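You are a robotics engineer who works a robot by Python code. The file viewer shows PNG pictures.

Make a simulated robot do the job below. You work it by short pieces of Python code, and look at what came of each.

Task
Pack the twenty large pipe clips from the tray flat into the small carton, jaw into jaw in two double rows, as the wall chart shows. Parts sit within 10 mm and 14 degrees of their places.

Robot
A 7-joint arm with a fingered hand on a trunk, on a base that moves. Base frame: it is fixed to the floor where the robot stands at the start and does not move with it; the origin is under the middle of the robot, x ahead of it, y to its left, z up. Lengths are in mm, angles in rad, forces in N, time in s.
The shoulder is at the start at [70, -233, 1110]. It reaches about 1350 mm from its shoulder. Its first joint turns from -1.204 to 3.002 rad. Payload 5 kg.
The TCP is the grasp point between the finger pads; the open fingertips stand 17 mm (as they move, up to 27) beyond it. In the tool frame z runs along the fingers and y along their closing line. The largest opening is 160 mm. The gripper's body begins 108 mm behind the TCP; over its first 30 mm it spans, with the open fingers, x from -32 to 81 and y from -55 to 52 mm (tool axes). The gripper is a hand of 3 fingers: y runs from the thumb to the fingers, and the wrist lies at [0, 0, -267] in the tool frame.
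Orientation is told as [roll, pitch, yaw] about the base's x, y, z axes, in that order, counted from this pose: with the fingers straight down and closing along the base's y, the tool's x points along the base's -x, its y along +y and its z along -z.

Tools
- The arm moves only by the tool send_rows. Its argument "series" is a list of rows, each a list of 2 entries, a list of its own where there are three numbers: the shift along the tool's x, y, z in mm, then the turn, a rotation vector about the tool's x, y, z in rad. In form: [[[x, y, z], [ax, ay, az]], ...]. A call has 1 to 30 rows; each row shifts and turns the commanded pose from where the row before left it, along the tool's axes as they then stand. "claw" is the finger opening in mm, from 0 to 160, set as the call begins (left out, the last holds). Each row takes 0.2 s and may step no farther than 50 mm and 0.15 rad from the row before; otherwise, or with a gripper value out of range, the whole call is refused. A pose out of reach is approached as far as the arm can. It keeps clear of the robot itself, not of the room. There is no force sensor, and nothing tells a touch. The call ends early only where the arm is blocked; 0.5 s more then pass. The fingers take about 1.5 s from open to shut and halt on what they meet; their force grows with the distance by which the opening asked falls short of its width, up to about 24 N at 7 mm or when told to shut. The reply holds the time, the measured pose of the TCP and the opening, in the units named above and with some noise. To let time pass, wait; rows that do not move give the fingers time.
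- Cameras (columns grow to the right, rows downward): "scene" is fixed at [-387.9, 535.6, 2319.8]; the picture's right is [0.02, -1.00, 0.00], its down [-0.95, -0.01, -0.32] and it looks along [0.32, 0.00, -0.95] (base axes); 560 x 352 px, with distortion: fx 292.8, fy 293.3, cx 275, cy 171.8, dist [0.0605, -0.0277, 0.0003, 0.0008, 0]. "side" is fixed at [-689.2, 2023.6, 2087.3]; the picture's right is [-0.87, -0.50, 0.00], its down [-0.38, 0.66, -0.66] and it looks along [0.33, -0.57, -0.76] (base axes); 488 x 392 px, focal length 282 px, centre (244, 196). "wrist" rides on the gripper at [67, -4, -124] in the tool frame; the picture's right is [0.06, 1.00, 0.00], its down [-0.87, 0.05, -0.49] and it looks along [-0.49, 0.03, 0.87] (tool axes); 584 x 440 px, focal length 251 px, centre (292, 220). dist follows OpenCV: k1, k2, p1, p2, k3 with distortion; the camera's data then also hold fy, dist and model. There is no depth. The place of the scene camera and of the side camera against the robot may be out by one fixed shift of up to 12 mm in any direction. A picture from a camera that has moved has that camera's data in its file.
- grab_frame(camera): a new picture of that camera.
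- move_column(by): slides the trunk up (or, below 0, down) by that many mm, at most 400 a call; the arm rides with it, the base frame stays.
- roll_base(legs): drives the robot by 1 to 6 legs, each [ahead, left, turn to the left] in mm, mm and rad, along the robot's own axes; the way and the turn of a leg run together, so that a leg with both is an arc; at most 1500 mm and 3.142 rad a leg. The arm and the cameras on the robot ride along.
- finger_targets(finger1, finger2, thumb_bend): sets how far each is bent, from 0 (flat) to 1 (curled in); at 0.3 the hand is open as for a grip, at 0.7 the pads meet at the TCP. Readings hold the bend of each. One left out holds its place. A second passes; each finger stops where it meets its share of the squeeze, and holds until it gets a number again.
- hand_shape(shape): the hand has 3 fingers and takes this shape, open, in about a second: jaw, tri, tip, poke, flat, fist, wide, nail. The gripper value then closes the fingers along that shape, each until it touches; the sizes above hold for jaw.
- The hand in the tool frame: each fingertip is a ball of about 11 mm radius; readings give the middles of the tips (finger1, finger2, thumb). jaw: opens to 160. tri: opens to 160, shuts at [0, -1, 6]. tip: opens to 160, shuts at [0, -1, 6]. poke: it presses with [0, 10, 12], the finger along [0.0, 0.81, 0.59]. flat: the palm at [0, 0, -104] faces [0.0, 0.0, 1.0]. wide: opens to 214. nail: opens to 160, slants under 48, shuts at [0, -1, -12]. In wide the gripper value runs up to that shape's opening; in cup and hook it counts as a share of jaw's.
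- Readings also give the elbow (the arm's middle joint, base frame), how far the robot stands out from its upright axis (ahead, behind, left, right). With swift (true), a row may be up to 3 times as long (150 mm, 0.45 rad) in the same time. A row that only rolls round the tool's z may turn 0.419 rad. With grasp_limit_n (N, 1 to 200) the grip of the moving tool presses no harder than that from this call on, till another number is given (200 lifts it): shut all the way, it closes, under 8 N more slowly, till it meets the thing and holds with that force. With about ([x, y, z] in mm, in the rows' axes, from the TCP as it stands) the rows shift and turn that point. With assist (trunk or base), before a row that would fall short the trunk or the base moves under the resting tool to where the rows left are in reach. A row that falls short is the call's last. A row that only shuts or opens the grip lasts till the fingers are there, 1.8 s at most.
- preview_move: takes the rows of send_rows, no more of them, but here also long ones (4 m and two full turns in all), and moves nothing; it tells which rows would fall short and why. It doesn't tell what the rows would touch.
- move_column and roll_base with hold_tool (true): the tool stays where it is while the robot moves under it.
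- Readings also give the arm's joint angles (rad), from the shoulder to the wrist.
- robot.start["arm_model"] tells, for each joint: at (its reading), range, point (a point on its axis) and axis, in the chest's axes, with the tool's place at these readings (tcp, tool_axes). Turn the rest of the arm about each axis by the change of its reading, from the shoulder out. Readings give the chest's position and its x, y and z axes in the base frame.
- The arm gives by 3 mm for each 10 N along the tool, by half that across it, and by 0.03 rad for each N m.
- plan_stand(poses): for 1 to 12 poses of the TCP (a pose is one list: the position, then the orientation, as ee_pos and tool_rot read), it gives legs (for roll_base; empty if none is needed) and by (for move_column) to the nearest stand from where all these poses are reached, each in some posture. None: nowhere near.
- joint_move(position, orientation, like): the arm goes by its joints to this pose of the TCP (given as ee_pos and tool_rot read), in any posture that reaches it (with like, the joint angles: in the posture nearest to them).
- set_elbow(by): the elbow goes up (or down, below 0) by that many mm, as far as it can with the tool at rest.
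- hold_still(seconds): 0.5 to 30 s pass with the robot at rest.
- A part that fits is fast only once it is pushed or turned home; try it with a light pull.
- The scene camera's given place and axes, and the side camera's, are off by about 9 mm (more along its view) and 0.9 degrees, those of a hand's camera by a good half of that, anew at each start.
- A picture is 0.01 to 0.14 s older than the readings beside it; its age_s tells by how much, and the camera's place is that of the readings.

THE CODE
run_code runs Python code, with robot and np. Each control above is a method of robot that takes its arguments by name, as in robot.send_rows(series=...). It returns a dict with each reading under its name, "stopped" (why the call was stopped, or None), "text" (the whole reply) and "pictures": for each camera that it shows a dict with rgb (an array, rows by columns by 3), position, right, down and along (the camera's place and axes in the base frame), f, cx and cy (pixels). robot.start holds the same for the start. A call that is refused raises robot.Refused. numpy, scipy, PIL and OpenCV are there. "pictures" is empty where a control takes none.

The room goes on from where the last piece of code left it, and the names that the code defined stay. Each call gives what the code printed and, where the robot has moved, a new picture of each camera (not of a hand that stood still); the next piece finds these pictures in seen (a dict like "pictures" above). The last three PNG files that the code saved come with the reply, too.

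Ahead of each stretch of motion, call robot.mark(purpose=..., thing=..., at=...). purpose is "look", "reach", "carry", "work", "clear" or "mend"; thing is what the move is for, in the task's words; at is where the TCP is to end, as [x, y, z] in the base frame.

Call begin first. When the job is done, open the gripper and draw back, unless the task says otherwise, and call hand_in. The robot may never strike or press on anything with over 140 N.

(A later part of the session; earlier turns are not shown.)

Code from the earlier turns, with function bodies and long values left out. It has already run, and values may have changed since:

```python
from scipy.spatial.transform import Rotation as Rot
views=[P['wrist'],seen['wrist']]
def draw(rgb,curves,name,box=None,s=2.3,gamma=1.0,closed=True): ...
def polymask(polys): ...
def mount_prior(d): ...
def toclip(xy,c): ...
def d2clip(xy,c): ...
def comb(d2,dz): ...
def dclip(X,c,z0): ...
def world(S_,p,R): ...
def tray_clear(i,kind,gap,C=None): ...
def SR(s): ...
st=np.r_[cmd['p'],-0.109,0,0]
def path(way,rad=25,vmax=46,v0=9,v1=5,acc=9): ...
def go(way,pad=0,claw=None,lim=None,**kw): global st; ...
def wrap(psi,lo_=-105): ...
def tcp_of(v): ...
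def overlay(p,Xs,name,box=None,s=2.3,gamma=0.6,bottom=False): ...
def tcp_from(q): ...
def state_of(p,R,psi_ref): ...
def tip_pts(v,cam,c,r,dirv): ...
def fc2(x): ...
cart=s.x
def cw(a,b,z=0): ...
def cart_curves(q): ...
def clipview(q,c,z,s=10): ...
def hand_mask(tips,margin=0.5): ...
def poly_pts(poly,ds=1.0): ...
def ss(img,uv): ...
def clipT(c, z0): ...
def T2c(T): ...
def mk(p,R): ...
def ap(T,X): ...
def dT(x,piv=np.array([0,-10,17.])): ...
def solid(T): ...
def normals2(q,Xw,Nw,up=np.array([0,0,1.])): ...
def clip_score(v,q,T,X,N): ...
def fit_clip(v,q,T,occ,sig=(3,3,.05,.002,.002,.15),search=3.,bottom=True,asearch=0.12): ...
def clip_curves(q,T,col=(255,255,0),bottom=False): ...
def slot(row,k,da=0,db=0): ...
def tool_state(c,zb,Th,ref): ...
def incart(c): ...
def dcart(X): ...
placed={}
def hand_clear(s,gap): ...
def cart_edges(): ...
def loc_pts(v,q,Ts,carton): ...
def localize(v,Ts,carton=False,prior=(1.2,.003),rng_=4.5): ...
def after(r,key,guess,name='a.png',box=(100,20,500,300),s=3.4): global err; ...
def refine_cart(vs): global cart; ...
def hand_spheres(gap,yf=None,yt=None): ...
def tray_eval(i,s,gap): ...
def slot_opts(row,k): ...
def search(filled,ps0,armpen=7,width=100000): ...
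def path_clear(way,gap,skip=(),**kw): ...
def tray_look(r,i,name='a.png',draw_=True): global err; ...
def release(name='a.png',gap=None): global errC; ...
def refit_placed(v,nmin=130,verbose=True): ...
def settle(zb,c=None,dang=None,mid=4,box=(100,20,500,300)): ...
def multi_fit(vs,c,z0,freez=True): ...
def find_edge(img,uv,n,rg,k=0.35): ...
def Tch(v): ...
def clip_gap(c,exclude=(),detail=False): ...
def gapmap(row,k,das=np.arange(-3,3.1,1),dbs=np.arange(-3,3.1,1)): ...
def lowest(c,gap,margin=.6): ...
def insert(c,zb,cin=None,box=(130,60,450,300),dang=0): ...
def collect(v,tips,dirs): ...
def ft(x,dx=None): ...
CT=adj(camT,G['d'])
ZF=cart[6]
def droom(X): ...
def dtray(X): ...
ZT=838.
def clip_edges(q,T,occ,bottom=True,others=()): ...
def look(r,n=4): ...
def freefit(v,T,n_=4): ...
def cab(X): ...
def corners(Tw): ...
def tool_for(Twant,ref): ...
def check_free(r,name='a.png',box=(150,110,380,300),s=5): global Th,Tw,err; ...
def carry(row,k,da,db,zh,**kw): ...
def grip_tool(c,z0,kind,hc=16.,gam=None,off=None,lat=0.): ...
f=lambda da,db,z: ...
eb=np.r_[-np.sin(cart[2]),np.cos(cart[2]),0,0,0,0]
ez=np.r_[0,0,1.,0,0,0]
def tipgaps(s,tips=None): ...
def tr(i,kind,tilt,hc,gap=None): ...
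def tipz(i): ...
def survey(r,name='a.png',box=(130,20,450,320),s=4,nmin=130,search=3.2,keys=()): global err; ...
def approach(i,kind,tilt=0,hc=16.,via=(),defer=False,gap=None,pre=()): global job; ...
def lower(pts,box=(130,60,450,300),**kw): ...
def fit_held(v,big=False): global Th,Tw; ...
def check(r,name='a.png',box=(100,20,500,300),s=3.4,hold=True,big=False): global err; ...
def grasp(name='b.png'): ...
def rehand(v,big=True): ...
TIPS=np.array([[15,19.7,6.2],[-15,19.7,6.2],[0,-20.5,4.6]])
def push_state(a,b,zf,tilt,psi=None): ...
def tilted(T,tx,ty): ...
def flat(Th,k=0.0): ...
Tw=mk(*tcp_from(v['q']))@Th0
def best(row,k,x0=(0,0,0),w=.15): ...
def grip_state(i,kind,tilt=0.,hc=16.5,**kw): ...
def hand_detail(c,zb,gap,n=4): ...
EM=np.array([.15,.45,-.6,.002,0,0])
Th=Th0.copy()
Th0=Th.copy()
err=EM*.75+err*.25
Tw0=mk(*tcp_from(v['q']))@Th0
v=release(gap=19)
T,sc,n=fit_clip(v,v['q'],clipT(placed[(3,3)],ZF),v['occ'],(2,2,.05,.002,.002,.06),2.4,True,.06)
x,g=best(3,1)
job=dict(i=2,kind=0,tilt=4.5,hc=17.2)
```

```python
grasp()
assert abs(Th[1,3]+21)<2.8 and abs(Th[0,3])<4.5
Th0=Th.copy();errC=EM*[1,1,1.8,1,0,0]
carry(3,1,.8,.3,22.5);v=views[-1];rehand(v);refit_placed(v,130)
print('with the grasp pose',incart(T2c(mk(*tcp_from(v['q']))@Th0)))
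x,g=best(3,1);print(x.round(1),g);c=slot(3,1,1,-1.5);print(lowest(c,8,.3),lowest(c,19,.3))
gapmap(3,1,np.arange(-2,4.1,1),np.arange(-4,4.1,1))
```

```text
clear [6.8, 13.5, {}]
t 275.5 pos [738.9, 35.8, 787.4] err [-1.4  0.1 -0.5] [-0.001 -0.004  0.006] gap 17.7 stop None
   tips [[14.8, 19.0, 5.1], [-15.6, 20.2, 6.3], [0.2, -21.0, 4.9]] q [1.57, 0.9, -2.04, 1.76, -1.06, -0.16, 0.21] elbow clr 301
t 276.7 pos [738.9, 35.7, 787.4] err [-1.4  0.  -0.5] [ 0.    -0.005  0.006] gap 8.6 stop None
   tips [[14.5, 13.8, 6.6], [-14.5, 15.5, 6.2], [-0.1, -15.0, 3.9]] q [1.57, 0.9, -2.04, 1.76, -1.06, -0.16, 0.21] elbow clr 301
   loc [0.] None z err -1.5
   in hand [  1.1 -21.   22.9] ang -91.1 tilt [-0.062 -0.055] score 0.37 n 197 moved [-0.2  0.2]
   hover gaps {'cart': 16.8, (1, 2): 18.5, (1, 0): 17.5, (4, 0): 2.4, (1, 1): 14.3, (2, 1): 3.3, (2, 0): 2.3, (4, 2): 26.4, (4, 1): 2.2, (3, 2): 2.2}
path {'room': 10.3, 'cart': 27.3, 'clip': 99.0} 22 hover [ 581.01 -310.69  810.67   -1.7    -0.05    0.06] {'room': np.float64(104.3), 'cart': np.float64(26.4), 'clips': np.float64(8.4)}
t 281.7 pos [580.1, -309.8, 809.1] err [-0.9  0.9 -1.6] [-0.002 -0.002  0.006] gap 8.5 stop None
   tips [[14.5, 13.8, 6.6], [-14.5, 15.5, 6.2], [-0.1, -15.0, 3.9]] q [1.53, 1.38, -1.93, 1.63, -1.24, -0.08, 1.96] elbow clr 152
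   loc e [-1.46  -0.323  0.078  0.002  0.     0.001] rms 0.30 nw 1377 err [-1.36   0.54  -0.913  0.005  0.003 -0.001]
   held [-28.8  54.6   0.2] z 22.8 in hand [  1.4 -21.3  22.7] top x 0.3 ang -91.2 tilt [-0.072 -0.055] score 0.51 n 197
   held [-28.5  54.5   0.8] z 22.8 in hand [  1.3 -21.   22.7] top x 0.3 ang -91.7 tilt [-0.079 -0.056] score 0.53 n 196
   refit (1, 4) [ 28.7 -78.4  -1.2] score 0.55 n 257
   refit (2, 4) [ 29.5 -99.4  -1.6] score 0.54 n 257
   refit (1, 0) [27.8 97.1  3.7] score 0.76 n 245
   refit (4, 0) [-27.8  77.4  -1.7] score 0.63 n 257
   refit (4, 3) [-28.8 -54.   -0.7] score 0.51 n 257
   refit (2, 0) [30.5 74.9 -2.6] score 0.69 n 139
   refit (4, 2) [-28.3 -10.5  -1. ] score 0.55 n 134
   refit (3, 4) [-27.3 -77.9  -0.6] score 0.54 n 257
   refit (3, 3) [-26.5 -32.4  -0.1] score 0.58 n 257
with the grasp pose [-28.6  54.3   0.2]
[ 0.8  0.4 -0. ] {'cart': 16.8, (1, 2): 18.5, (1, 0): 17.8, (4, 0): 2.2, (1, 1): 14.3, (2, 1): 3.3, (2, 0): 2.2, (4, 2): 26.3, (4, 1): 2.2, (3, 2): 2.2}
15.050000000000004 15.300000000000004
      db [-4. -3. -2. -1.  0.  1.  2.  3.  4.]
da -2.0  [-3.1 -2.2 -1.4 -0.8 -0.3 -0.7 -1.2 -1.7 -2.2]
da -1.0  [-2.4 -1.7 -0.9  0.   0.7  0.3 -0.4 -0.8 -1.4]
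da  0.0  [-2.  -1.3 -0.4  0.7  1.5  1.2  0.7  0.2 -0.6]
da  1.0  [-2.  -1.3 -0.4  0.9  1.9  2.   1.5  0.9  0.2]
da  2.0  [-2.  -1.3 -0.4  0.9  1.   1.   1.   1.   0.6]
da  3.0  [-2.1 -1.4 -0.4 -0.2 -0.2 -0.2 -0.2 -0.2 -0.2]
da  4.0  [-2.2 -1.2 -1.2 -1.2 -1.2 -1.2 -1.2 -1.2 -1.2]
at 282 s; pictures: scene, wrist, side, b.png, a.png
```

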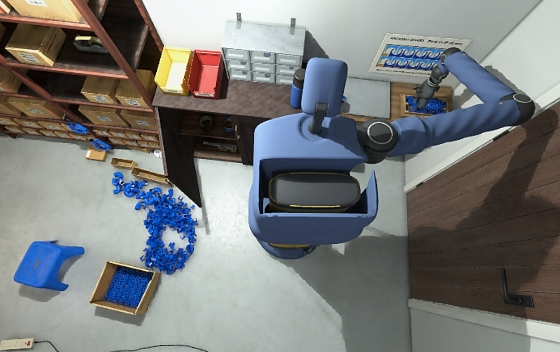

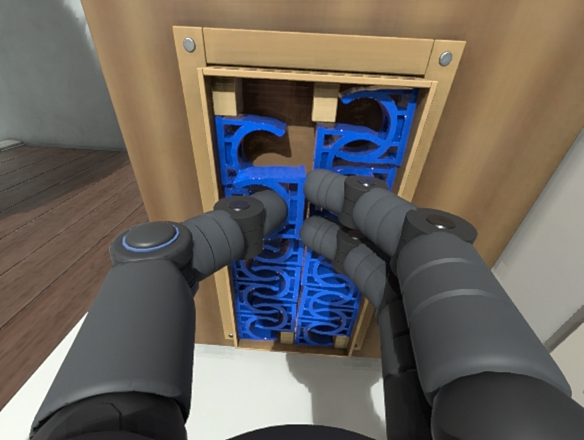

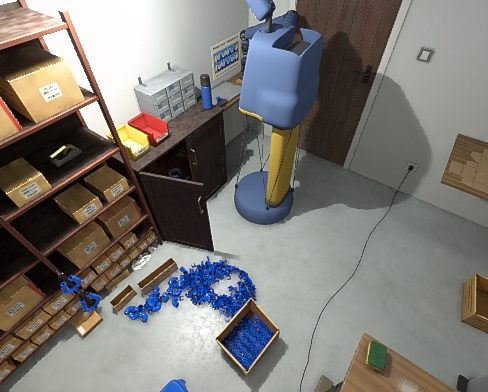

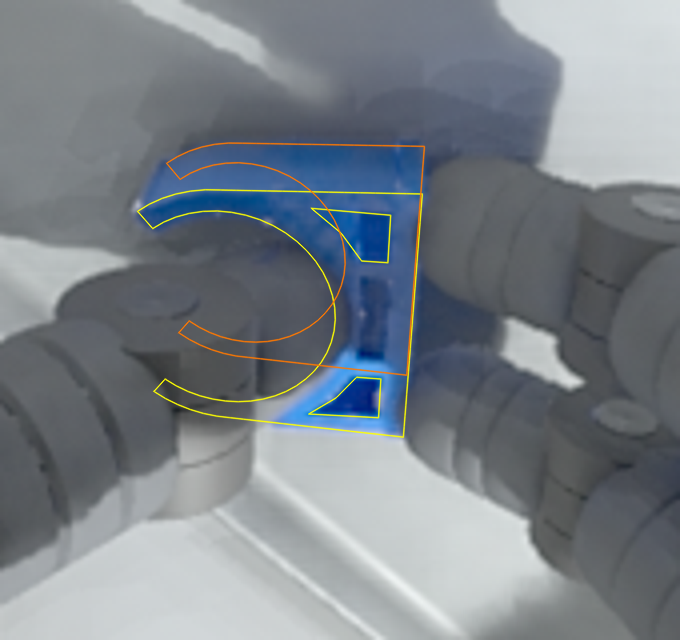

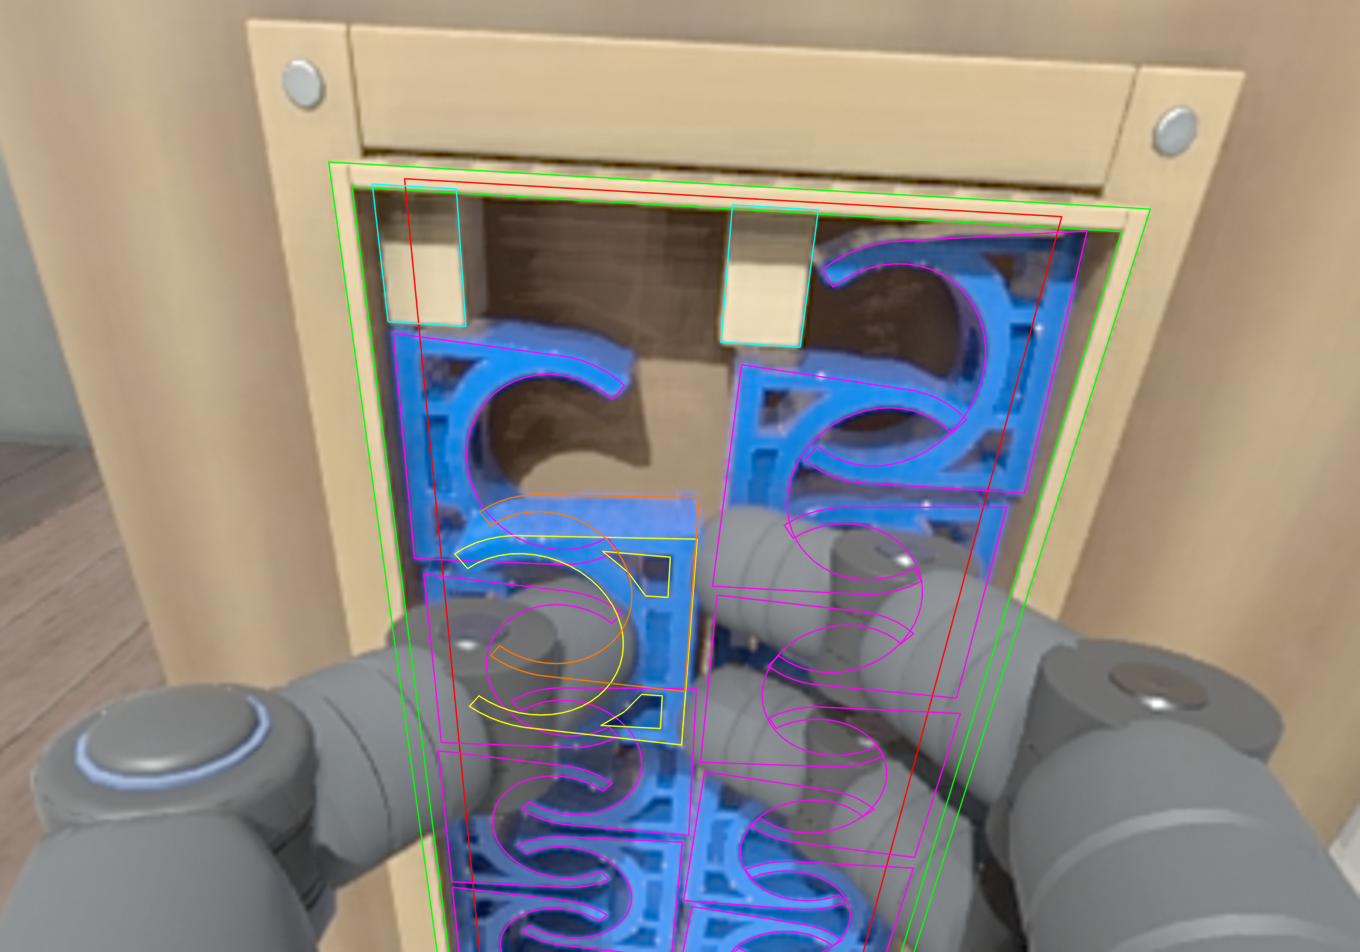

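```python
def pose5(p,T0):
    c=slot(*job['key'],p[0],p[1])+[0,0,np.radians(p[3])];T=clipT(c,ZF+p[2])
    R=Rot.from_rotvec(-eb[:3]*np.radians(p[4])).as_matrix();pv=ap(T,np.array([[0,-27.4,0]]))[0];T=mk(pv-R@pv,R)@T
    W=T@np.linalg.inv(T0);return state_of(W[:3,3],W[:3,:3],job['ref'])
def lower5(pts,box=(170,90,380,290),**kw):
    T0=flat(Th,.3);E=err*[1,1,1,1,0,0];ss_=[pose5(p,T0) for p in pts]
    print([{a:float(b) for a,b in hand_clear(ss_[-1],g).items()} for g in(8,19)])
    r=go([s-E for s in ss_],**{**dict(v0=3,v1=2.5,acc=2,rad=3),**kw});v=check(r,box=box,s=4);print('   gaps',clip_gap(T2c(Tw),detail=True));print(corners(Tw).T[2,:4]);return v
Th=Th0.copy();Th[:2,3]+=[.1,0]
err=EM*.6+err*.4;print(err)
v=lower5([(.8,.4,20.5,0,2),(.8,.4,15.2,0,2.5),(1.2,-2.4,14.0,0,2.5)])
print('with the grasp pose',incart(T2c(mk(*tcp_from(v['q']))@Th0)))
```

```text
[-0.45401804  0.48602962 -0.72523591  0.00314546  0.00102365 -0.00023521]
[{'room': 112.1, 'cart': 20.0, 'clips': 0.1}, {'room': 109.9, 'cart': 15.8, 'clips': 0.0}]
t 283.1 pos [582.4, -312.3, 800.4] err [ 1.6  1.1 -1.2] [ 0.006 -0.002  0.005] gap 8.5 stop None
   tips [[14.8, 13.7, 5.7], [-15.3, 14.5, 5.3], [0.3, -16.2, 4.8]] q [1.51, 1.4, -1.93, 1.65, -1.18, -0.1, 1.95] elbow clr 150
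   loc e [-1.418  0.212  1.074  0.003  0.001  0.002] rms 0.30 nw 1266 err [-0.523  1.491  0.193  0.008  0.008 -0.002]
   held [-27.   52.2   2.5] z 14.0 in hand [  0.7 -21.2  22.7] top x -0.2 ang -93.5 tilt [-0.081 -0.047] score 0.54 n 195
   gaps {'cart': 16.3, (1, 2): 17.2, (1, 0): 18.9, (4, 0): -0.3, (1, 1): 14.1, (2, 1): 2.3, (2, 0): 2.2, (4, 2): 24.2, (4, 1): 3.2, (3, 2): 1.3}
[15.6 13.9 13.1 14.5]
with the grasp pose [-26.8  52.6   0.2]
at 283 s; pictures: scene, wrist, side, a.png
```

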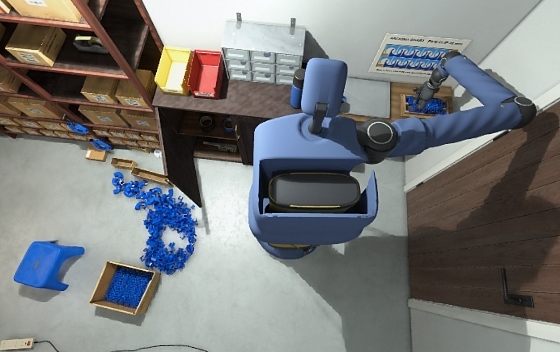

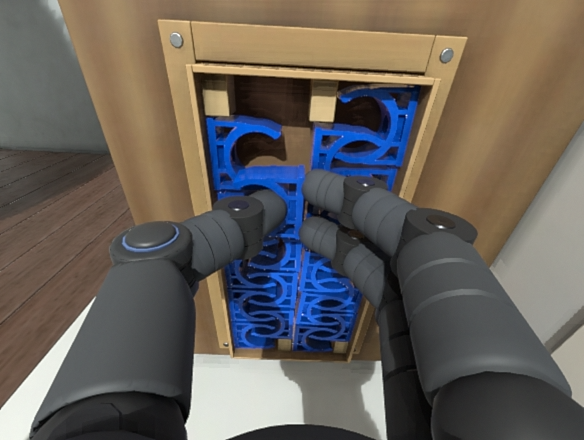

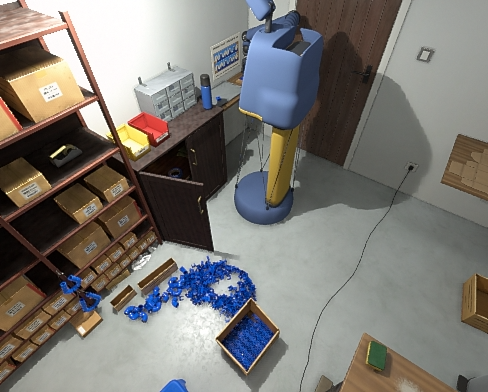

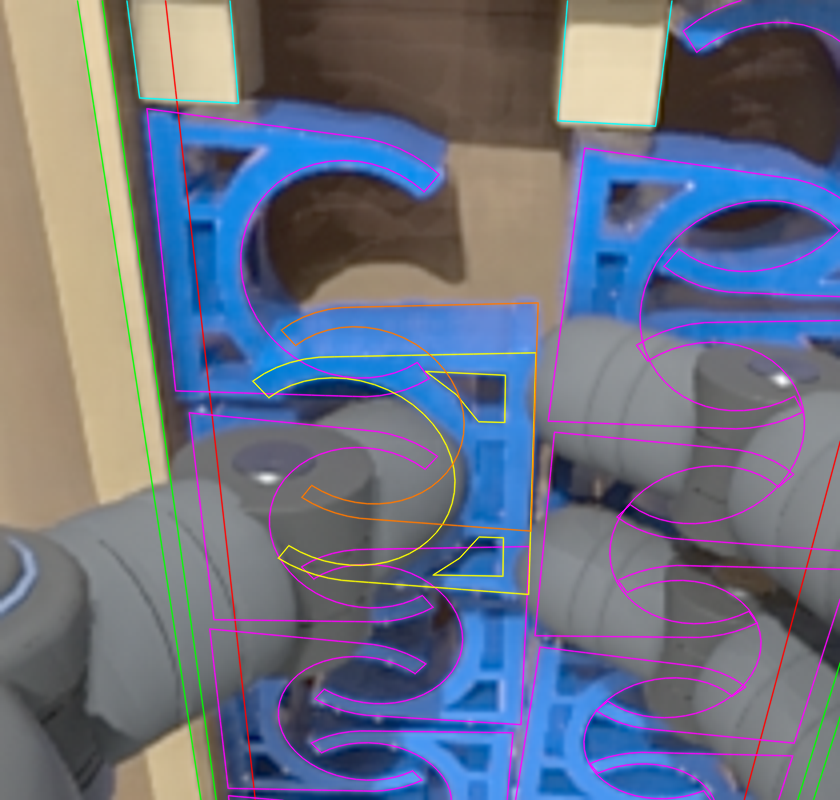

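```python
Tw=mk(*tcp_from(v['q']))@Th0
v=release(gap=19);refit_placed(v,130)
x,g=best(3,0);print(x.round(1),g)
gapmap(3,0,np.arange(-4,2.1,1),np.arange(-4,3.1,1))
```

```text
t 284.3 pos [582.0, -312.6, 800.1] err [ 1.2  0.8 -1.5] [0.004 0.    0.007] gap 19.6 stop None
   tips [[14.9, 18.5, 4.6], [-14.4, 18.9, 6.4], [0.6, -20.7, 4.9]] q [1.51, 1.4, -1.93, 1.65, -1.18, -0.1, 1.95] elbow clr 150
   free fit: z 1.8 tilt [ 0.008 -0.043] score 0.70
   placed (3, 1) [-26.9  54.9   1.3] score 0.68 n 256
   refit (1, 4) [ 28.7 -78.4  -1.2] score 0.52 n 257
   refit (2, 4) [ 29.6 -99.3  -2.2] score 0.55 n 257
   refit (1, 0) [27.8 96.9  3.4] score 0.75 n 247
   refit (4, 0) [-28.   76.5  -1.9] score 0.69 n 245
   refit (2, 0) [30.5 74.7 -3. ] score 0.66 n 154
   refit (4, 2) [-28.3 -10.6  -0.8] score 0.60 n 172
   refit (3, 4) [-27.3 -77.8  -0.6] score 0.54 n 257
   refit (3, 3) [-26.4 -32.4  -0. ] score 0.56 n 257
   refit (3, 2) [-25.7  10.5   1.2] score 0.60 n 225
   refit (3, 1) [-26.8  54.4   1.7] score 0.66 n 209
[-0.8  0.6  0. ] {'cart': 1.4, (1, 0): 16.5, (4, 0): 1.5, (1, 1): 17.9, (2, 0): 4.6, (4, 1): 26.0, (3, 1): 1.4}
      db [-4. -3. -2. -1.  0.  1.  2.  3.]
da -4.0  [-3.1 -2.1 -1.3 -1.3 -1.4 -1.7 -2.2 -2.6]
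da -3.0  [-3.1 -2.1 -1.1 -0.3 -0.5 -0.8 -1.3 -1.8]
da -2.0  [-3.1 -2.2 -1.2 -0.3  0.6  0.3 -0.5 -1. ]
da -1.0  [-3.  -2.1 -1.4 -0.4  0.8  1.  -0.  -1. ]
da  0.0  [-2.9 -2.  -1.4 -0.4  0.6  0.6 -0.  -1. ]
da  1.0  [-3.  -2.1 -1.4 -0.5 -0.4 -0.4 -0.4 -1. ]
da  2.0  [-3.  -2.1 -1.5 -1.4 -1.4 -1.4 -1.4 -1.4]
at 284 s; pictures: scene, wrist, side, a.png
```

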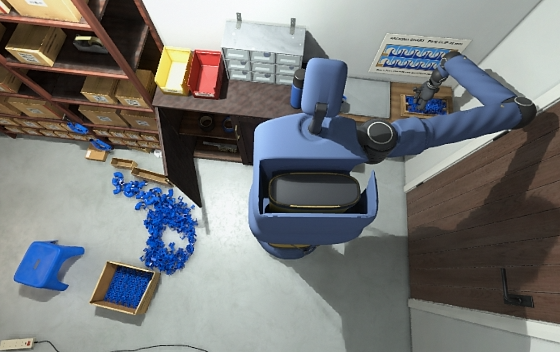

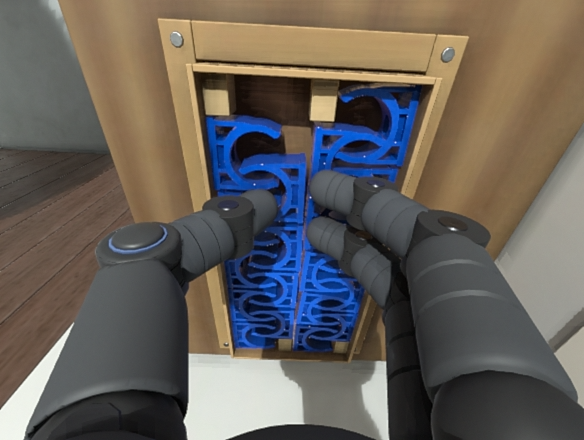

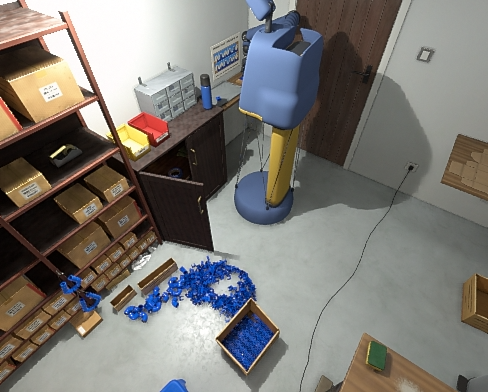

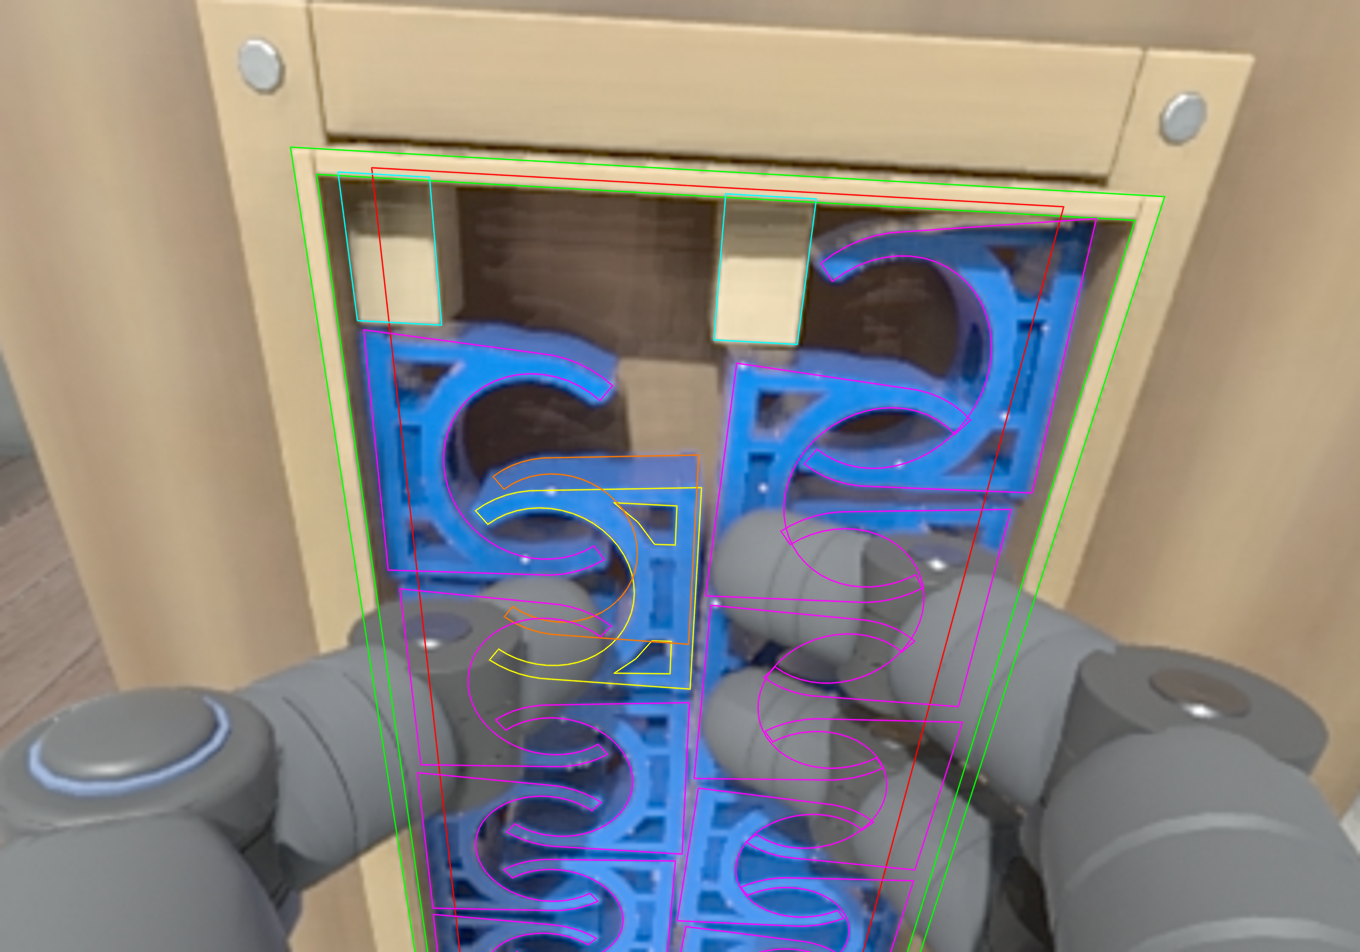

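```python
def thumb_state(a,b,z,tilt):
    s=np.r_[0,0,0,cart[2]-np.pi/2,-eb[:2]*np.radians(tilt)]
    s[:3]=np.r_[cw(a,b)[:2],ZF+z]-SR(s)@np.array([0,-21.3,5.0]);return s
s0=st+err*[1,1,1,1,0,0];X=world(np.c_[TIPS,[11]*3],s0[:3],SR(s0));print(cab(X)[:,:2].round(1).tolist(),(X[:,2]-ZF).round(1),s0.round(2))
wayP=[thumb_state(-27,58,35,1),thumb_state(-8,86.5,35,7),thumb_state(-6.5,87,25.2,8),thumb_state(-6.5,81.3,25.2,8)]
for s in wayP[1:]:
    X=world(np.c_[TIPS,[11]*3],s[:3],SR(s));S_=hand_spheres(19);Y=world(S_,s[:3],SR(s))
    print(cab(X)[:,:2].round(1).tolist(),(X[:,2]-ZF).round(1),{a:float(b) for a,b in hand_clear(s,19).items()},{k:round(float((dclip(Y,c,ZF)-S_[:,3]).min()),1) for k,c in placed.items() if (dclip(Y,c,ZF)-S_[:,3]).min()<4})
print([min(hand_clear(s,19).values()).round(1).item() for s in path([s0]+wayP,v0=4,v1=2,acc=4,rad=3,vmax=4)])
```

```text
[[14.1, 66.4], [13.5, 36.4], [-26.4, 52.2]] [28.9 30.7 31.8] [ 579.99 -312.09  801.46   -1.7    -0.06    0.02]
[[32.8, 101.5], [32.8, 71.5], [-7.3, 86.5]] [38.8 38.8 35.5] {'room': 99.6, 'cart': 11.4, 'clips': 7.2} {}
[[34.3, 102.0], [34.3, 72.0], [-5.8, 87.0]] [29.7 29.7 25.7] {'room': 99.2, 'cart': 4.3, 'clips': 0.3} {(1, 0): 3.0, (4, 0): 0.3, (1, 1): 1.6, (2, 0): 0.6, (3, 1): 1.6}
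[[34.3, 96.3], [34.3, 66.3], [-5.8, 81.3]] [29.7 29.7 25.7] {'room': 99.2, 'cart': 8.2, 'clips': -2.7} {(4, 0): 3.1, (1, 1): 1.6, (2, 0): 0.4, (3, 1): -2.7}
[1.6, 2.7, 3.5, 4.1, 4.7, 5.0, 5.2, 5.1, 5.0, 5.0, 5.2, 5.9, 6.6, 5.0, 2.2, -0.4, -2.7]
at 284 s; pictures: none, as the robot has not moved
```

```python
wayP=[thumb_state(-27,57,35,1),thumb_state(-8,85.5,34,7),thumb_state(-6.9,86,25.8,7.5),thumb_state(-6.9,80.6,25.8,7.5)]
E=(EM*.6+err*.4)*[1,1,1,1,0,0];print(E)
robot.mark(purpose='work',thing='pipe clip',at=wayP[-1][:3].tolist())
r=go([s-E for s in wayP],v0=5,v1=2,acc=4,rad=3)
placed[(3,1)]=slot(3,1,1,-2)
v=survey(r,keys=[(3,1),(4,0),(3,2)],search=2.4,box=(150,60,430,320))
x,g=best(3,0);print(x.round(1),g)
```

```text
[-0.22291558  0.81066885 -0.40318326  0.00410719  0.         -0.        ]
t 286.4 pos [604.1, -284.1, 798.8] err [ 1.6  2.6 -0.4] [0.003 0.001 0.001] gap 20.3 stop None
   tips [[15.0, 20.1, 5.6], [-15.4, 20.6, 6.2], [-0.5, -21.3, 4.3]] q [1.48, 1.44, -1.91, 1.72, -1.02, -0.13, 1.94] elbow clr 139
   err [-0.786  0.634 -0.096  0.003  0.007  0.001] rms 0.30
    (3, 1) [-26.8  52.1   0. ] score 0.68 n 72
    (4, 0) [-28.2  76.   -3.7] score 0.65 n 197
    (3, 2) [-25.8   9.4   0.7] score 0.51 n 287
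   refit (1, 4) [ 28.7 -78.3  -0.9] score 0.56 n 257
   refit (2, 4) [ 29.6 -99.2  -1.8] score 0.59 n 257
   refit (2, 3) [ 30.8 -55.5  -3.1] score 0.53 n 257
   refit (1, 0) [27.9 96.9  3.5] score 0.74 n 138
   refit (4, 0) [-28.3  75.8  -3.4] score 0.68 n 148
   refit (2, 1) [30.5 33.2  0.8] score 0.50 n 226
   refit (2, 0) [30.9 75.1 -1.2] score 0.56 n 169
   refit (4, 2) [-28.3 -10.6  -1.5] score 0.59 n 239
   refit (3, 4) [-27.3 -77.8  -0.2] score 0.54 n 257
   refit (3, 3) [-26.6 -32.6  -0.2] score 0.57 n 257
   refit (3, 2) [-25.8   9.4   0.7] score 0.57 n 249
[-1.  -2.1 -0. ] {'cart': 1.7, (1, 0): 16.8, (4, 0): 1.7, (1, 1): 17.1, (2, 0): 5.0, (4, 1): 23.4, (3, 1): 1.9}
at 286 s; pictures: scene, wrist, side, a.png
```

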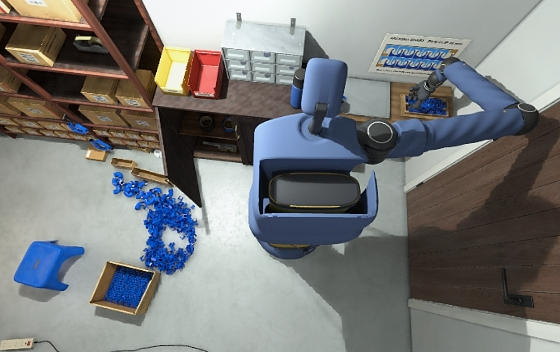

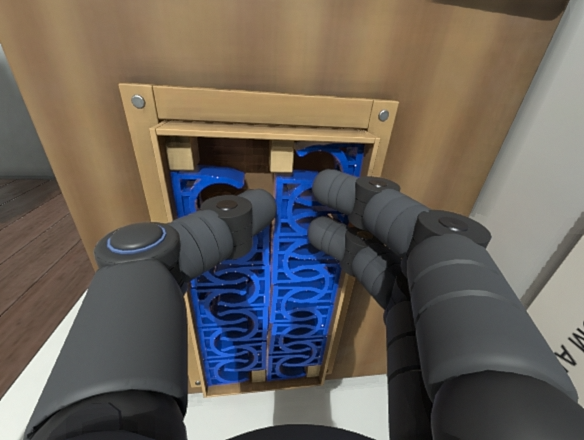

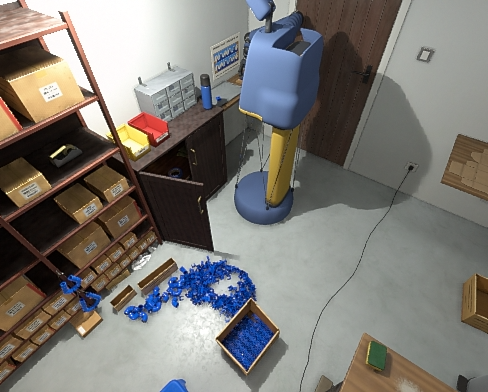

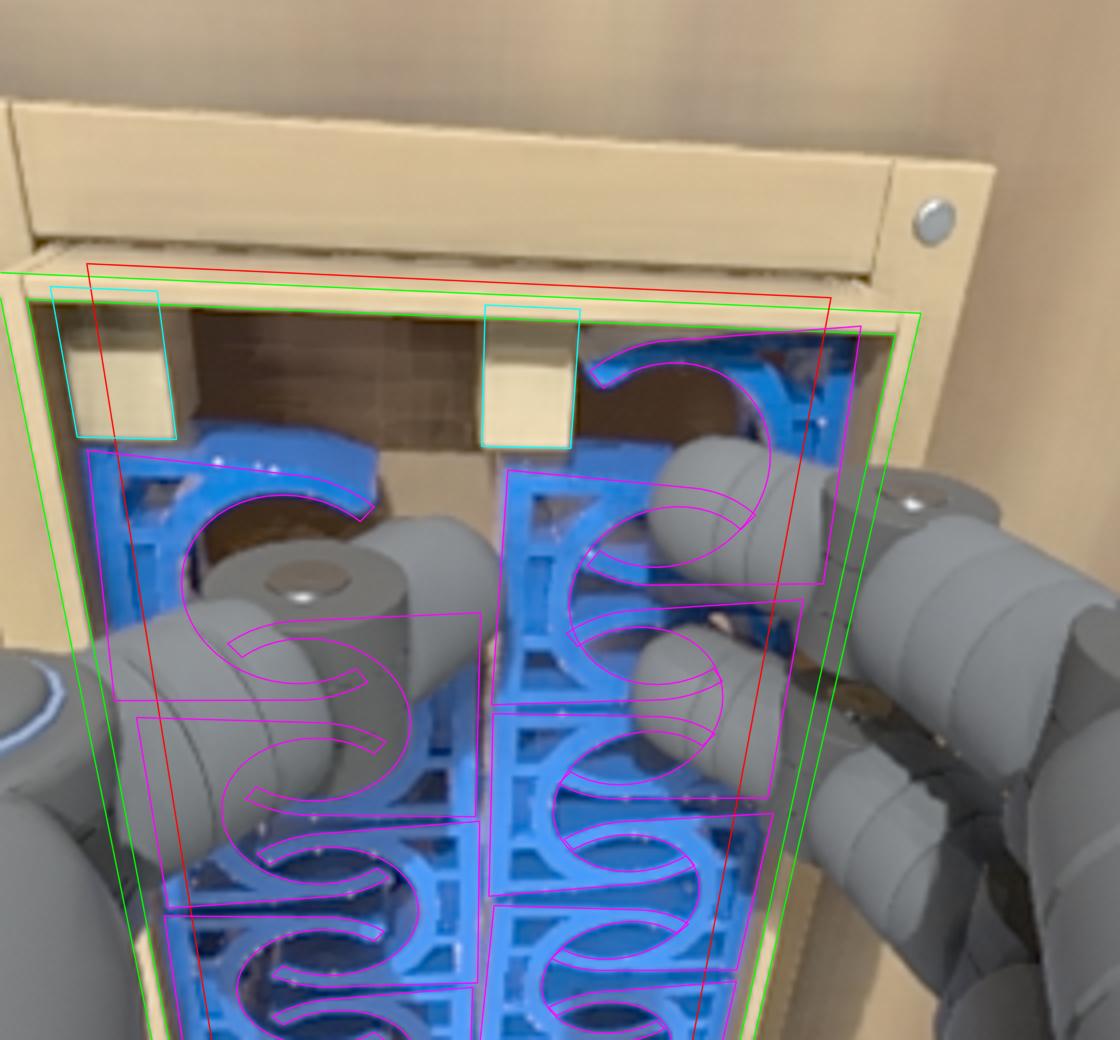

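```python
job=dict(i=11,kind=0,tilt=0,hc=17.3,lean=0,lat=0)
robot.mark(purpose='clear',thing='pipe clip',at=[float(st[0]),float(st[1]+8),float(ZT)])
up=st+eb*8;up[2]=ZT;up[4:]=0
r=go([st+eb*2.5+ez*7,up],v0=5,v1=8)
v=survey(r,keys=[(3,1),(4,0)],search=1.8,box=(190,70,390,270),s=5.5)
x,g=best(3,0);print(x.round(1),g)
```

```text
t 288.3 pos [604.7, -276.8, 836.1] err [ 1.3  1.9 -1.9] [ 0.004 -0.001  0.005] gap 20.3 stop None
   tips [[15.0, 20.1, 5.6], [-15.4, 20.6, 6.2], [0.6, -21.7, 5.0]] q [1.59, 1.39, -1.93, 1.69, -1.22, -0.04, 1.97] elbow clr 149
   err [-1.021  1.299 -0.948  0.004  0.005 -0.   ] rms 0.28
    (3, 1) [-27.   52.5  -0.9] score 0.66 n 94
    (4, 0) [-28.   76.4  -5. ] score 0.72 n 193
   refit (1, 0) [27.9 96.8  3.9] score 0.82 n 133
   refit (4, 0) [-28.4  75.6  -4.9] score 0.72 n 141
   refit (2, 1) [30.6 33.1  0.8] score 0.54 n 227
   refit (2, 0) [30.5 75.4 -0.8] score 0.61 n 216
   refit (4, 2) [-28.3 -10.7  -2.8] score 0.54 n 186
   refit (3, 3) [-26.8 -32.9   0.2] score 0.54 n 257
   refit (3, 2) [-26.    9.3   0.7] score 0.53 n 212
[-0.9 -2.7  0.7] {'cart': 1.6, (1, 0): 16.8, (4, 0): 1.6, (1, 1): 16.6, (2, 0): 4.5, (4, 1): 22.8, (3, 1): 1.6}
at 288 s; pictures: scene, wrist, side, a.png
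```

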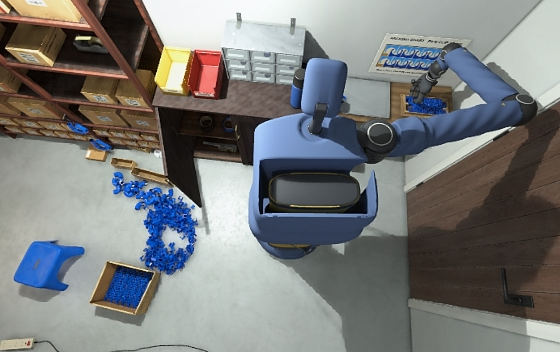

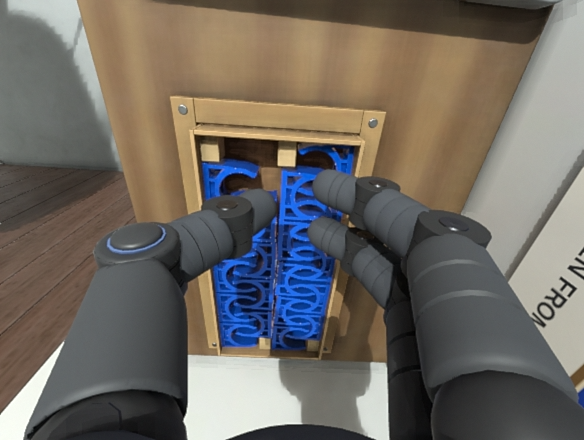

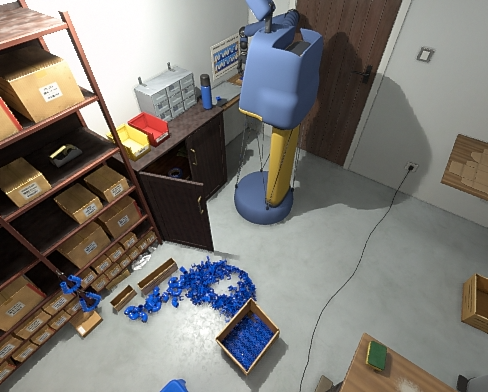

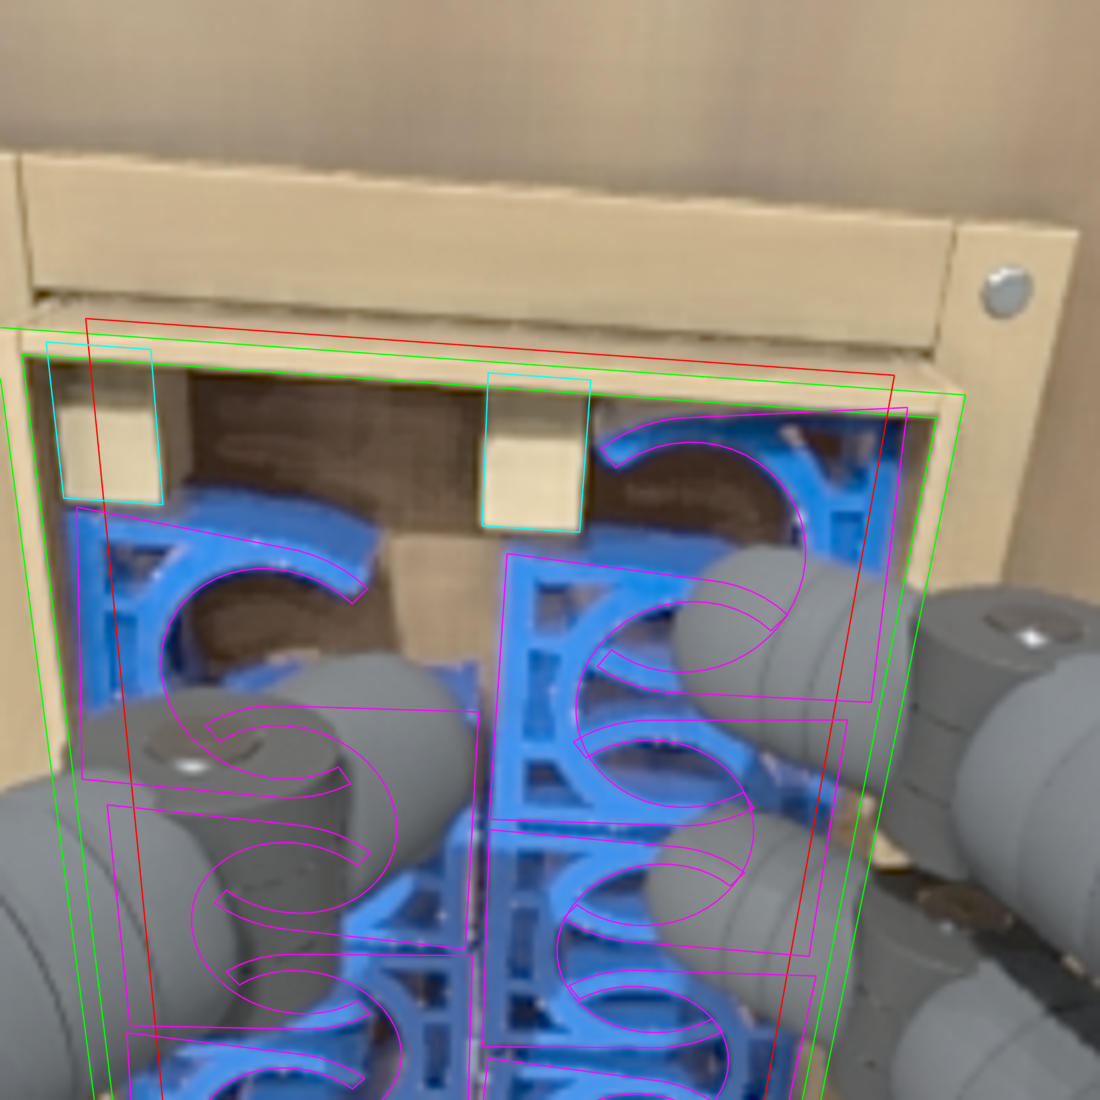

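```python
placed[(4,0)]=np.r_[cw(-27.9,75.9)[:2],cart[2]+np.radians(-3.2)]
placed[(3,1)]=slot(3,1,1,-2)
approach(11,0,0,17.3,lat=-.8)
```

```text
path {'room': 90.5, 'cart': 99.0, 'clip': 99.0} 15 goal [644.54 134.86 787.77  -0.65   0.     0.  ]
t 291.7 pos [644.1, 136.2, 806.7] err [-0.4  1.3 -0.8] [-0.002 -0.005  0.002] gap 20.3 stop None
   tips [[15.0, 20.1, 5.6], [-15.4, 20.6, 6.2], [0.6, -21.7, 5.0]] q [1.52, 0.86, -1.95, 1.97, -1.2, -0.2, 1.74] elbow clr 322
   loc e [ 0.438 -0.286 -0.207 -0.    -0.    -0.   ] rms 0.32 nw 65 err [-0.63   0.352 -1.583  0.002 -0.001 -0.005] | clip 11 moved [-0.  0.] 0.5 score 0.59 n 257
at 292 s; pictures: scene, wrist, side, a.png
```

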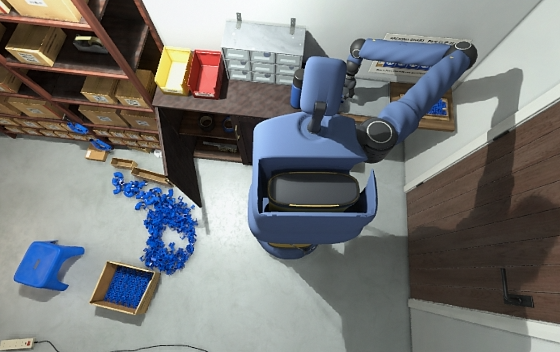

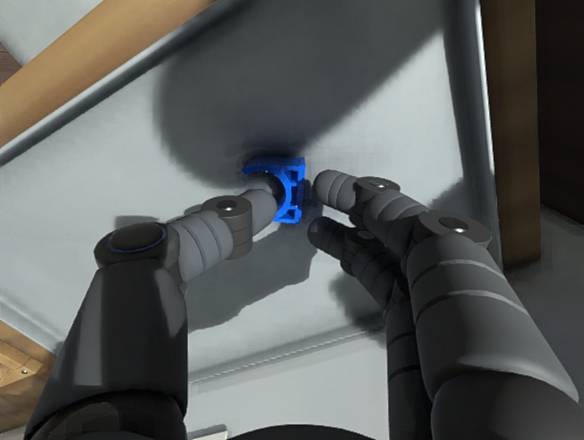

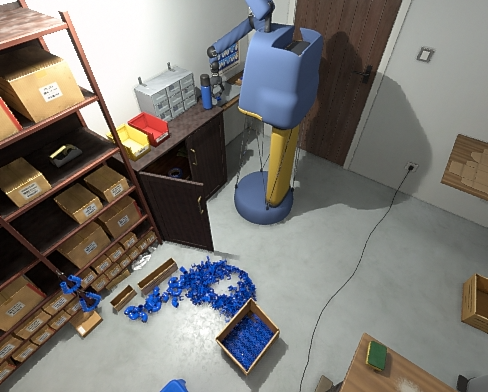

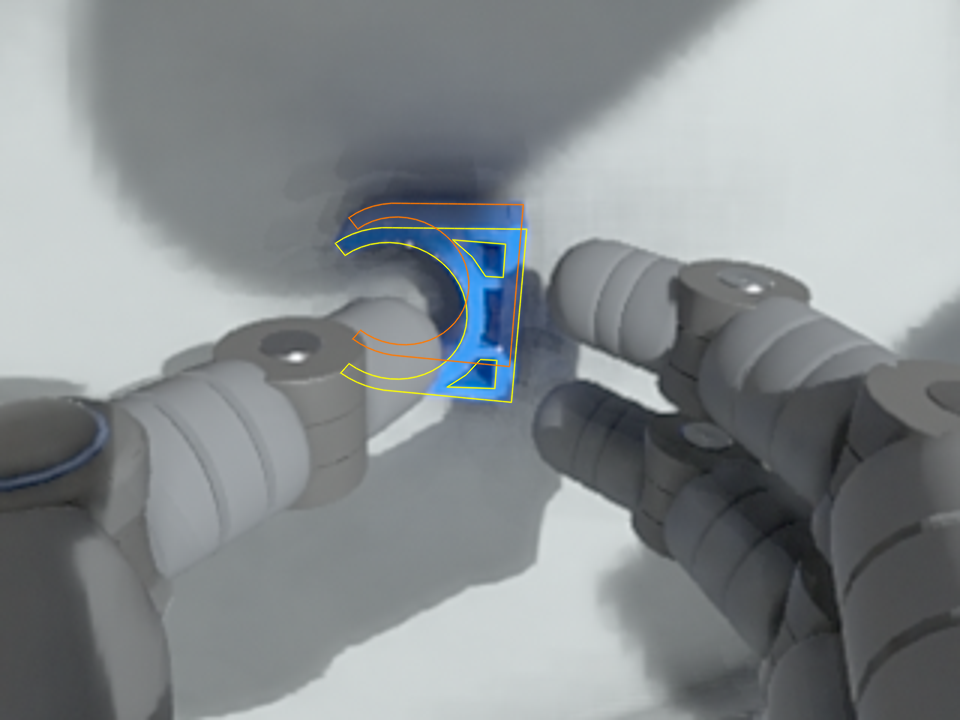

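```python
err[2]=-.9
grasp()
```

```text
clear [99.8, 73.0, {}]
t 292.9 pos [644.9, 136.1, 787.1] err [-0.1  1.5 -1.6] [ 0.001 -0.005  0.004] gap 20.3 stop None
   tips [[15.0, 20.1, 5.6], [-15.4, 20.6, 6.2], [0.6, -21.7, 5.0]] q [1.49, 0.85, -1.95, 1.95, -1.18, -0.22, 1.71] elbow clr 322
t 294.0 pos [644.8, 136.0, 787.1] err [-0.2  1.4 -1.6] [ 0.001 -0.005  0.004] gap 8.4 stop None
   tips [[14.3, 13.9, 6.4], [-14.4, 14.2, 6.3], [0.2, -16.3, 5.2]] q [1.49, 0.85, -1.95, 1.95, -1.18, -0.22, 1.71] elbow clr 322
   loc [0.] None z err -0.8
   in hand [  0.6 -23.1  22.5] ang -92.0 tilt [-0.002  0.001] score 0.47 n 202 moved [-0.1 -1.4]
at 294 s; pictures: scene, wrist, side, b.png
```

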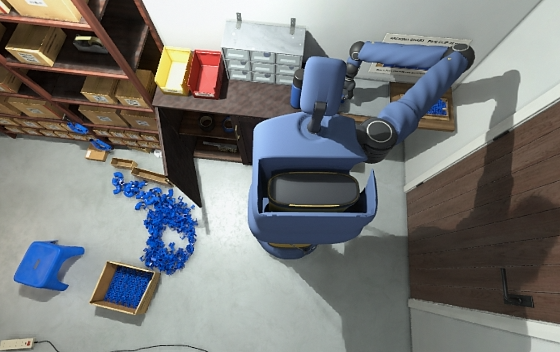

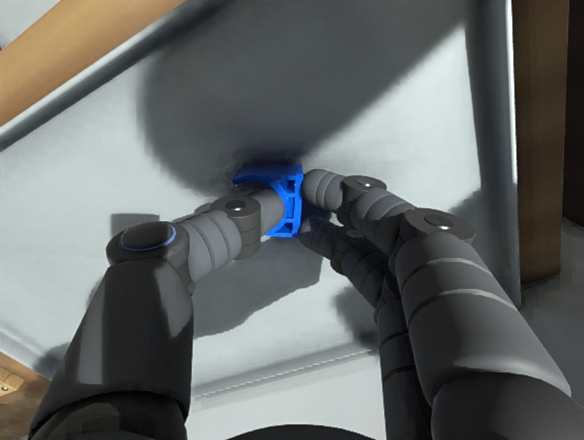

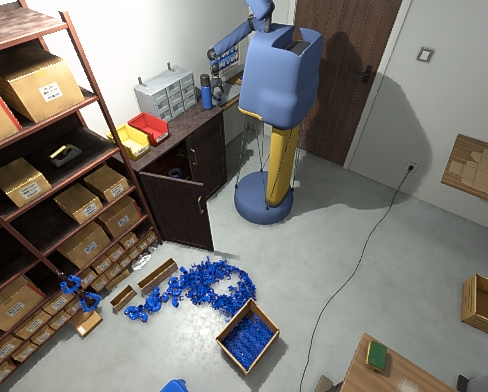

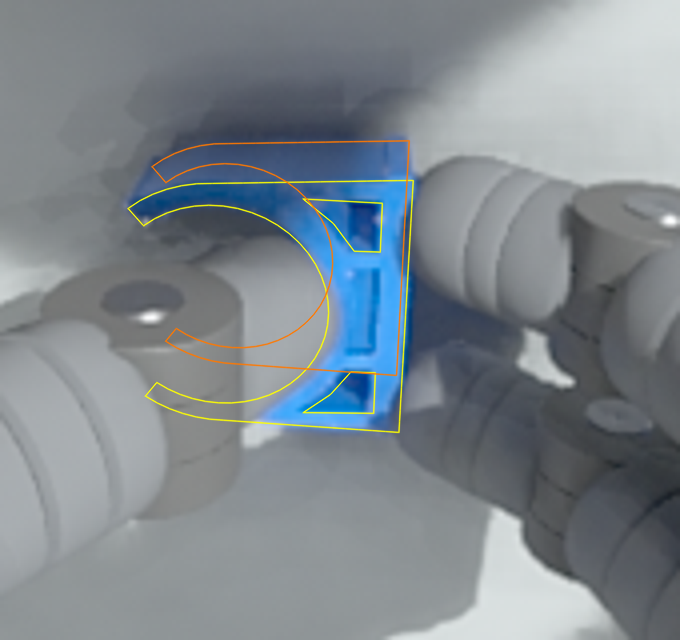

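```python
Th0=Th.copy();errC=np.array([-.7,.8,-1.,.004,0,0])
x,g=best(3,0);print(x.round(1),g)
carry(3,0,-.9,-2.2,22.5);v=views[-1];rehand(v);rehand(v,False);refit_placed(v,150)
draw(v['rgb'],clip_curves(CT,Th,bottom=True)+cart_curves(v['q']),'b.png',(200,120,350,280),6.5,0.6)
x,g=best(3,0);print(x.round(1),g);c=slot(3,0,*x[:2]);print(lowest(c,8,.3),lowest(c,19,.3))
gapmap(3,0,np.arange(-3,1.6,.5),np.arange(-5,2.1,1))
```

```text
[-1.  -2.5  0.2] {'cart': 1.7, (1, 0): 16.8, (4, 0): 1.7, (1, 1): 16.9, (2, 0): 4.8, (4, 1): 22.9, (3, 1): 1.7}
   hover gaps {'cart': 1.5, (1, 0): 16.6, (4, 0): 1.7, (1, 1): 16.9, (2, 0): 4.8, (4, 1): 23.2, (3, 1): 1.9}
Traceback (most recent call last):
  File "code166", line 3, in <module>
    carry(3,0,-.9,-2.2,22.5);v=views[-1];rehand(v);rehand(v,False);refit_placed(v,150)
    ~~~~~^^^^^^^^^^^^^^^^^^^
  File "code78", line 8, in carry
    return _carry(row,k,da,db,zh,**kw)
KeyError: 0
at 294 s; pictures: none, as the robot has not moved
```

```python
carry(3,0,-.9,-2.2,22.5,ref=np.radians(-96));v=views[-1];rehand(v);rehand(v,False);refit_placed(v,150)
draw(v['rgb'],clip_curves(CT,Th,bottom=True)+cart_curves(v['q']),'b.png',(200,120,350,280),6.5,0.6)
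x,g=best(3,0);print(x.round(1),g);c=slot(3,0,*x[:2]);print(lowest(c,8,.3),lowest(c,19,.3))
gapmap(3,0,np.arange(-3,1.6,.5),np.arange(-5,2.1,1))
```

```text
hover gaps {'cart': 1.5, (1, 0): 16.6, (4, 0): 1.7, (1, 1): 16.9, (2, 0): 4.8, (4, 1): 23.2, (3, 1): 1.9}
path {'room': 99.0, 'cart': 8.3, 'clip': 99.0} 15 hover [ 585.16 -271.66  811.26   -1.72   -0.     -0.  ] {'room': np.float64(114.3), 'cart': np.float64(7.0), 'clips': np.float64(10.0)}
t 297.5 pos [585.4, -269.8, 810.6] err [ 0.2  1.9 -0.7] [-0.001  0.     0.002] gap 8.0 stop None
   tips [[14.3, 13.9, 6.4], [-13.9, 13.1, 6.4], [0.1, -16.5, 4.1]] q [1.51, 1.4, -1.91, 1.71, -1.18, -0.07, 2.02] elbow clr 149
   loc e [-2.028 -0.12   0.581  0.003 -0.001  0.   ] rms 0.31 nw 1420 err [-0.151  0.671 -1.254  0.001  0.003  0.001]
   held [-28.2  95.3  -0.5] z 22.5 in hand [  0.8 -23.   22.2] top x 1.0 ang -91.6 tilt [-0.009  0.004] score 0.57 n 199
   held [-27.7  95.1   0.2] z 22.5 in hand [  0.7 -22.4  22.3] top x 0.9 ang -92.3 tilt [-0.009 -0.002] score 0.54 n 199
   held [-28.5  96.2  -1.2] z 22.5 in hand [  1.8 -23.3  22.3] top x 1.4 ang -90.9 tilt [-0.033 -0.003] score 0.58 n 200
   refit (1, 4) [ 28.5 -78.4  -0.4] score 0.55 n 257
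   refit (2, 4) [ 29.6 -99.4  -1.7] score 0.53 n 257
   refit (2, 3) [ 30.9 -55.4  -2.9] score 0.51 n 257
   refit (2, 1) [30.6 33.4  0.8] score 0.54 n 171
   refit (4, 2) [-28.6 -10.5  -0.6] score 0.56 n 257
   refit (3, 4) [-27.3 -77.9   0. ] score 0.51 n 257
   refit (3, 3) [-26.8 -32.6  -0.2] score 0.55 n 257
   refit (3, 2) [-25.9   9.5   0.2] score 0.52 n 257
[-1.  -2.5  0.2] {'cart': 1.7, (1, 0): 16.8, (4, 0): 1.7, (1, 1): 16.9, (2, 0): 4.8, (4, 1): 22.9, (3, 1): 1.7}
13.050000000000004 13.050000000000004
      db [-5. -4. -3. -2. -1.  0.  1.  2.]
da -3.0  [-0.9 -0.3 -0.3 -0.6 -0.8 -1.2 -1.7 -2.2]
da -2.5  [-0.9  0.2  0.2  0.  -0.4 -0.8 -1.2 -1.8]
da -2.0  [-1.   0.2  0.7  0.6  0.3 -0.3 -0.8 -1.3]
da -1.5  [-1.  -0.1  1.1  1.   0.7  0.3 -0.4 -0.9]
da -1.0  [-1.2 -0.1  1.1  1.5  1.2  0.7  0.1 -0.4]
da -0.5  [-1.2 -0.1  1.1  1.1  1.1  1.1  0.6 -0. ]
da  0.0  [-1.1 -0.1  0.6  0.6  0.6  0.6  0.6 -0. ]
da  0.5  [-1.1 -0.1  0.1  0.1  0.1  0.1  0.1 -0. ]
da  1.0  [-1.1 -0.4 -0.4 -0.4 -0.4 -0.4 -0.4 -0.4]
da  1.5  [-1.1 -0.9 -0.9 -0.9 -0.9 -0.9 -0.9 -0.9]
at 298 s; pictures: scene, wrist, side, a.png, b.png
```

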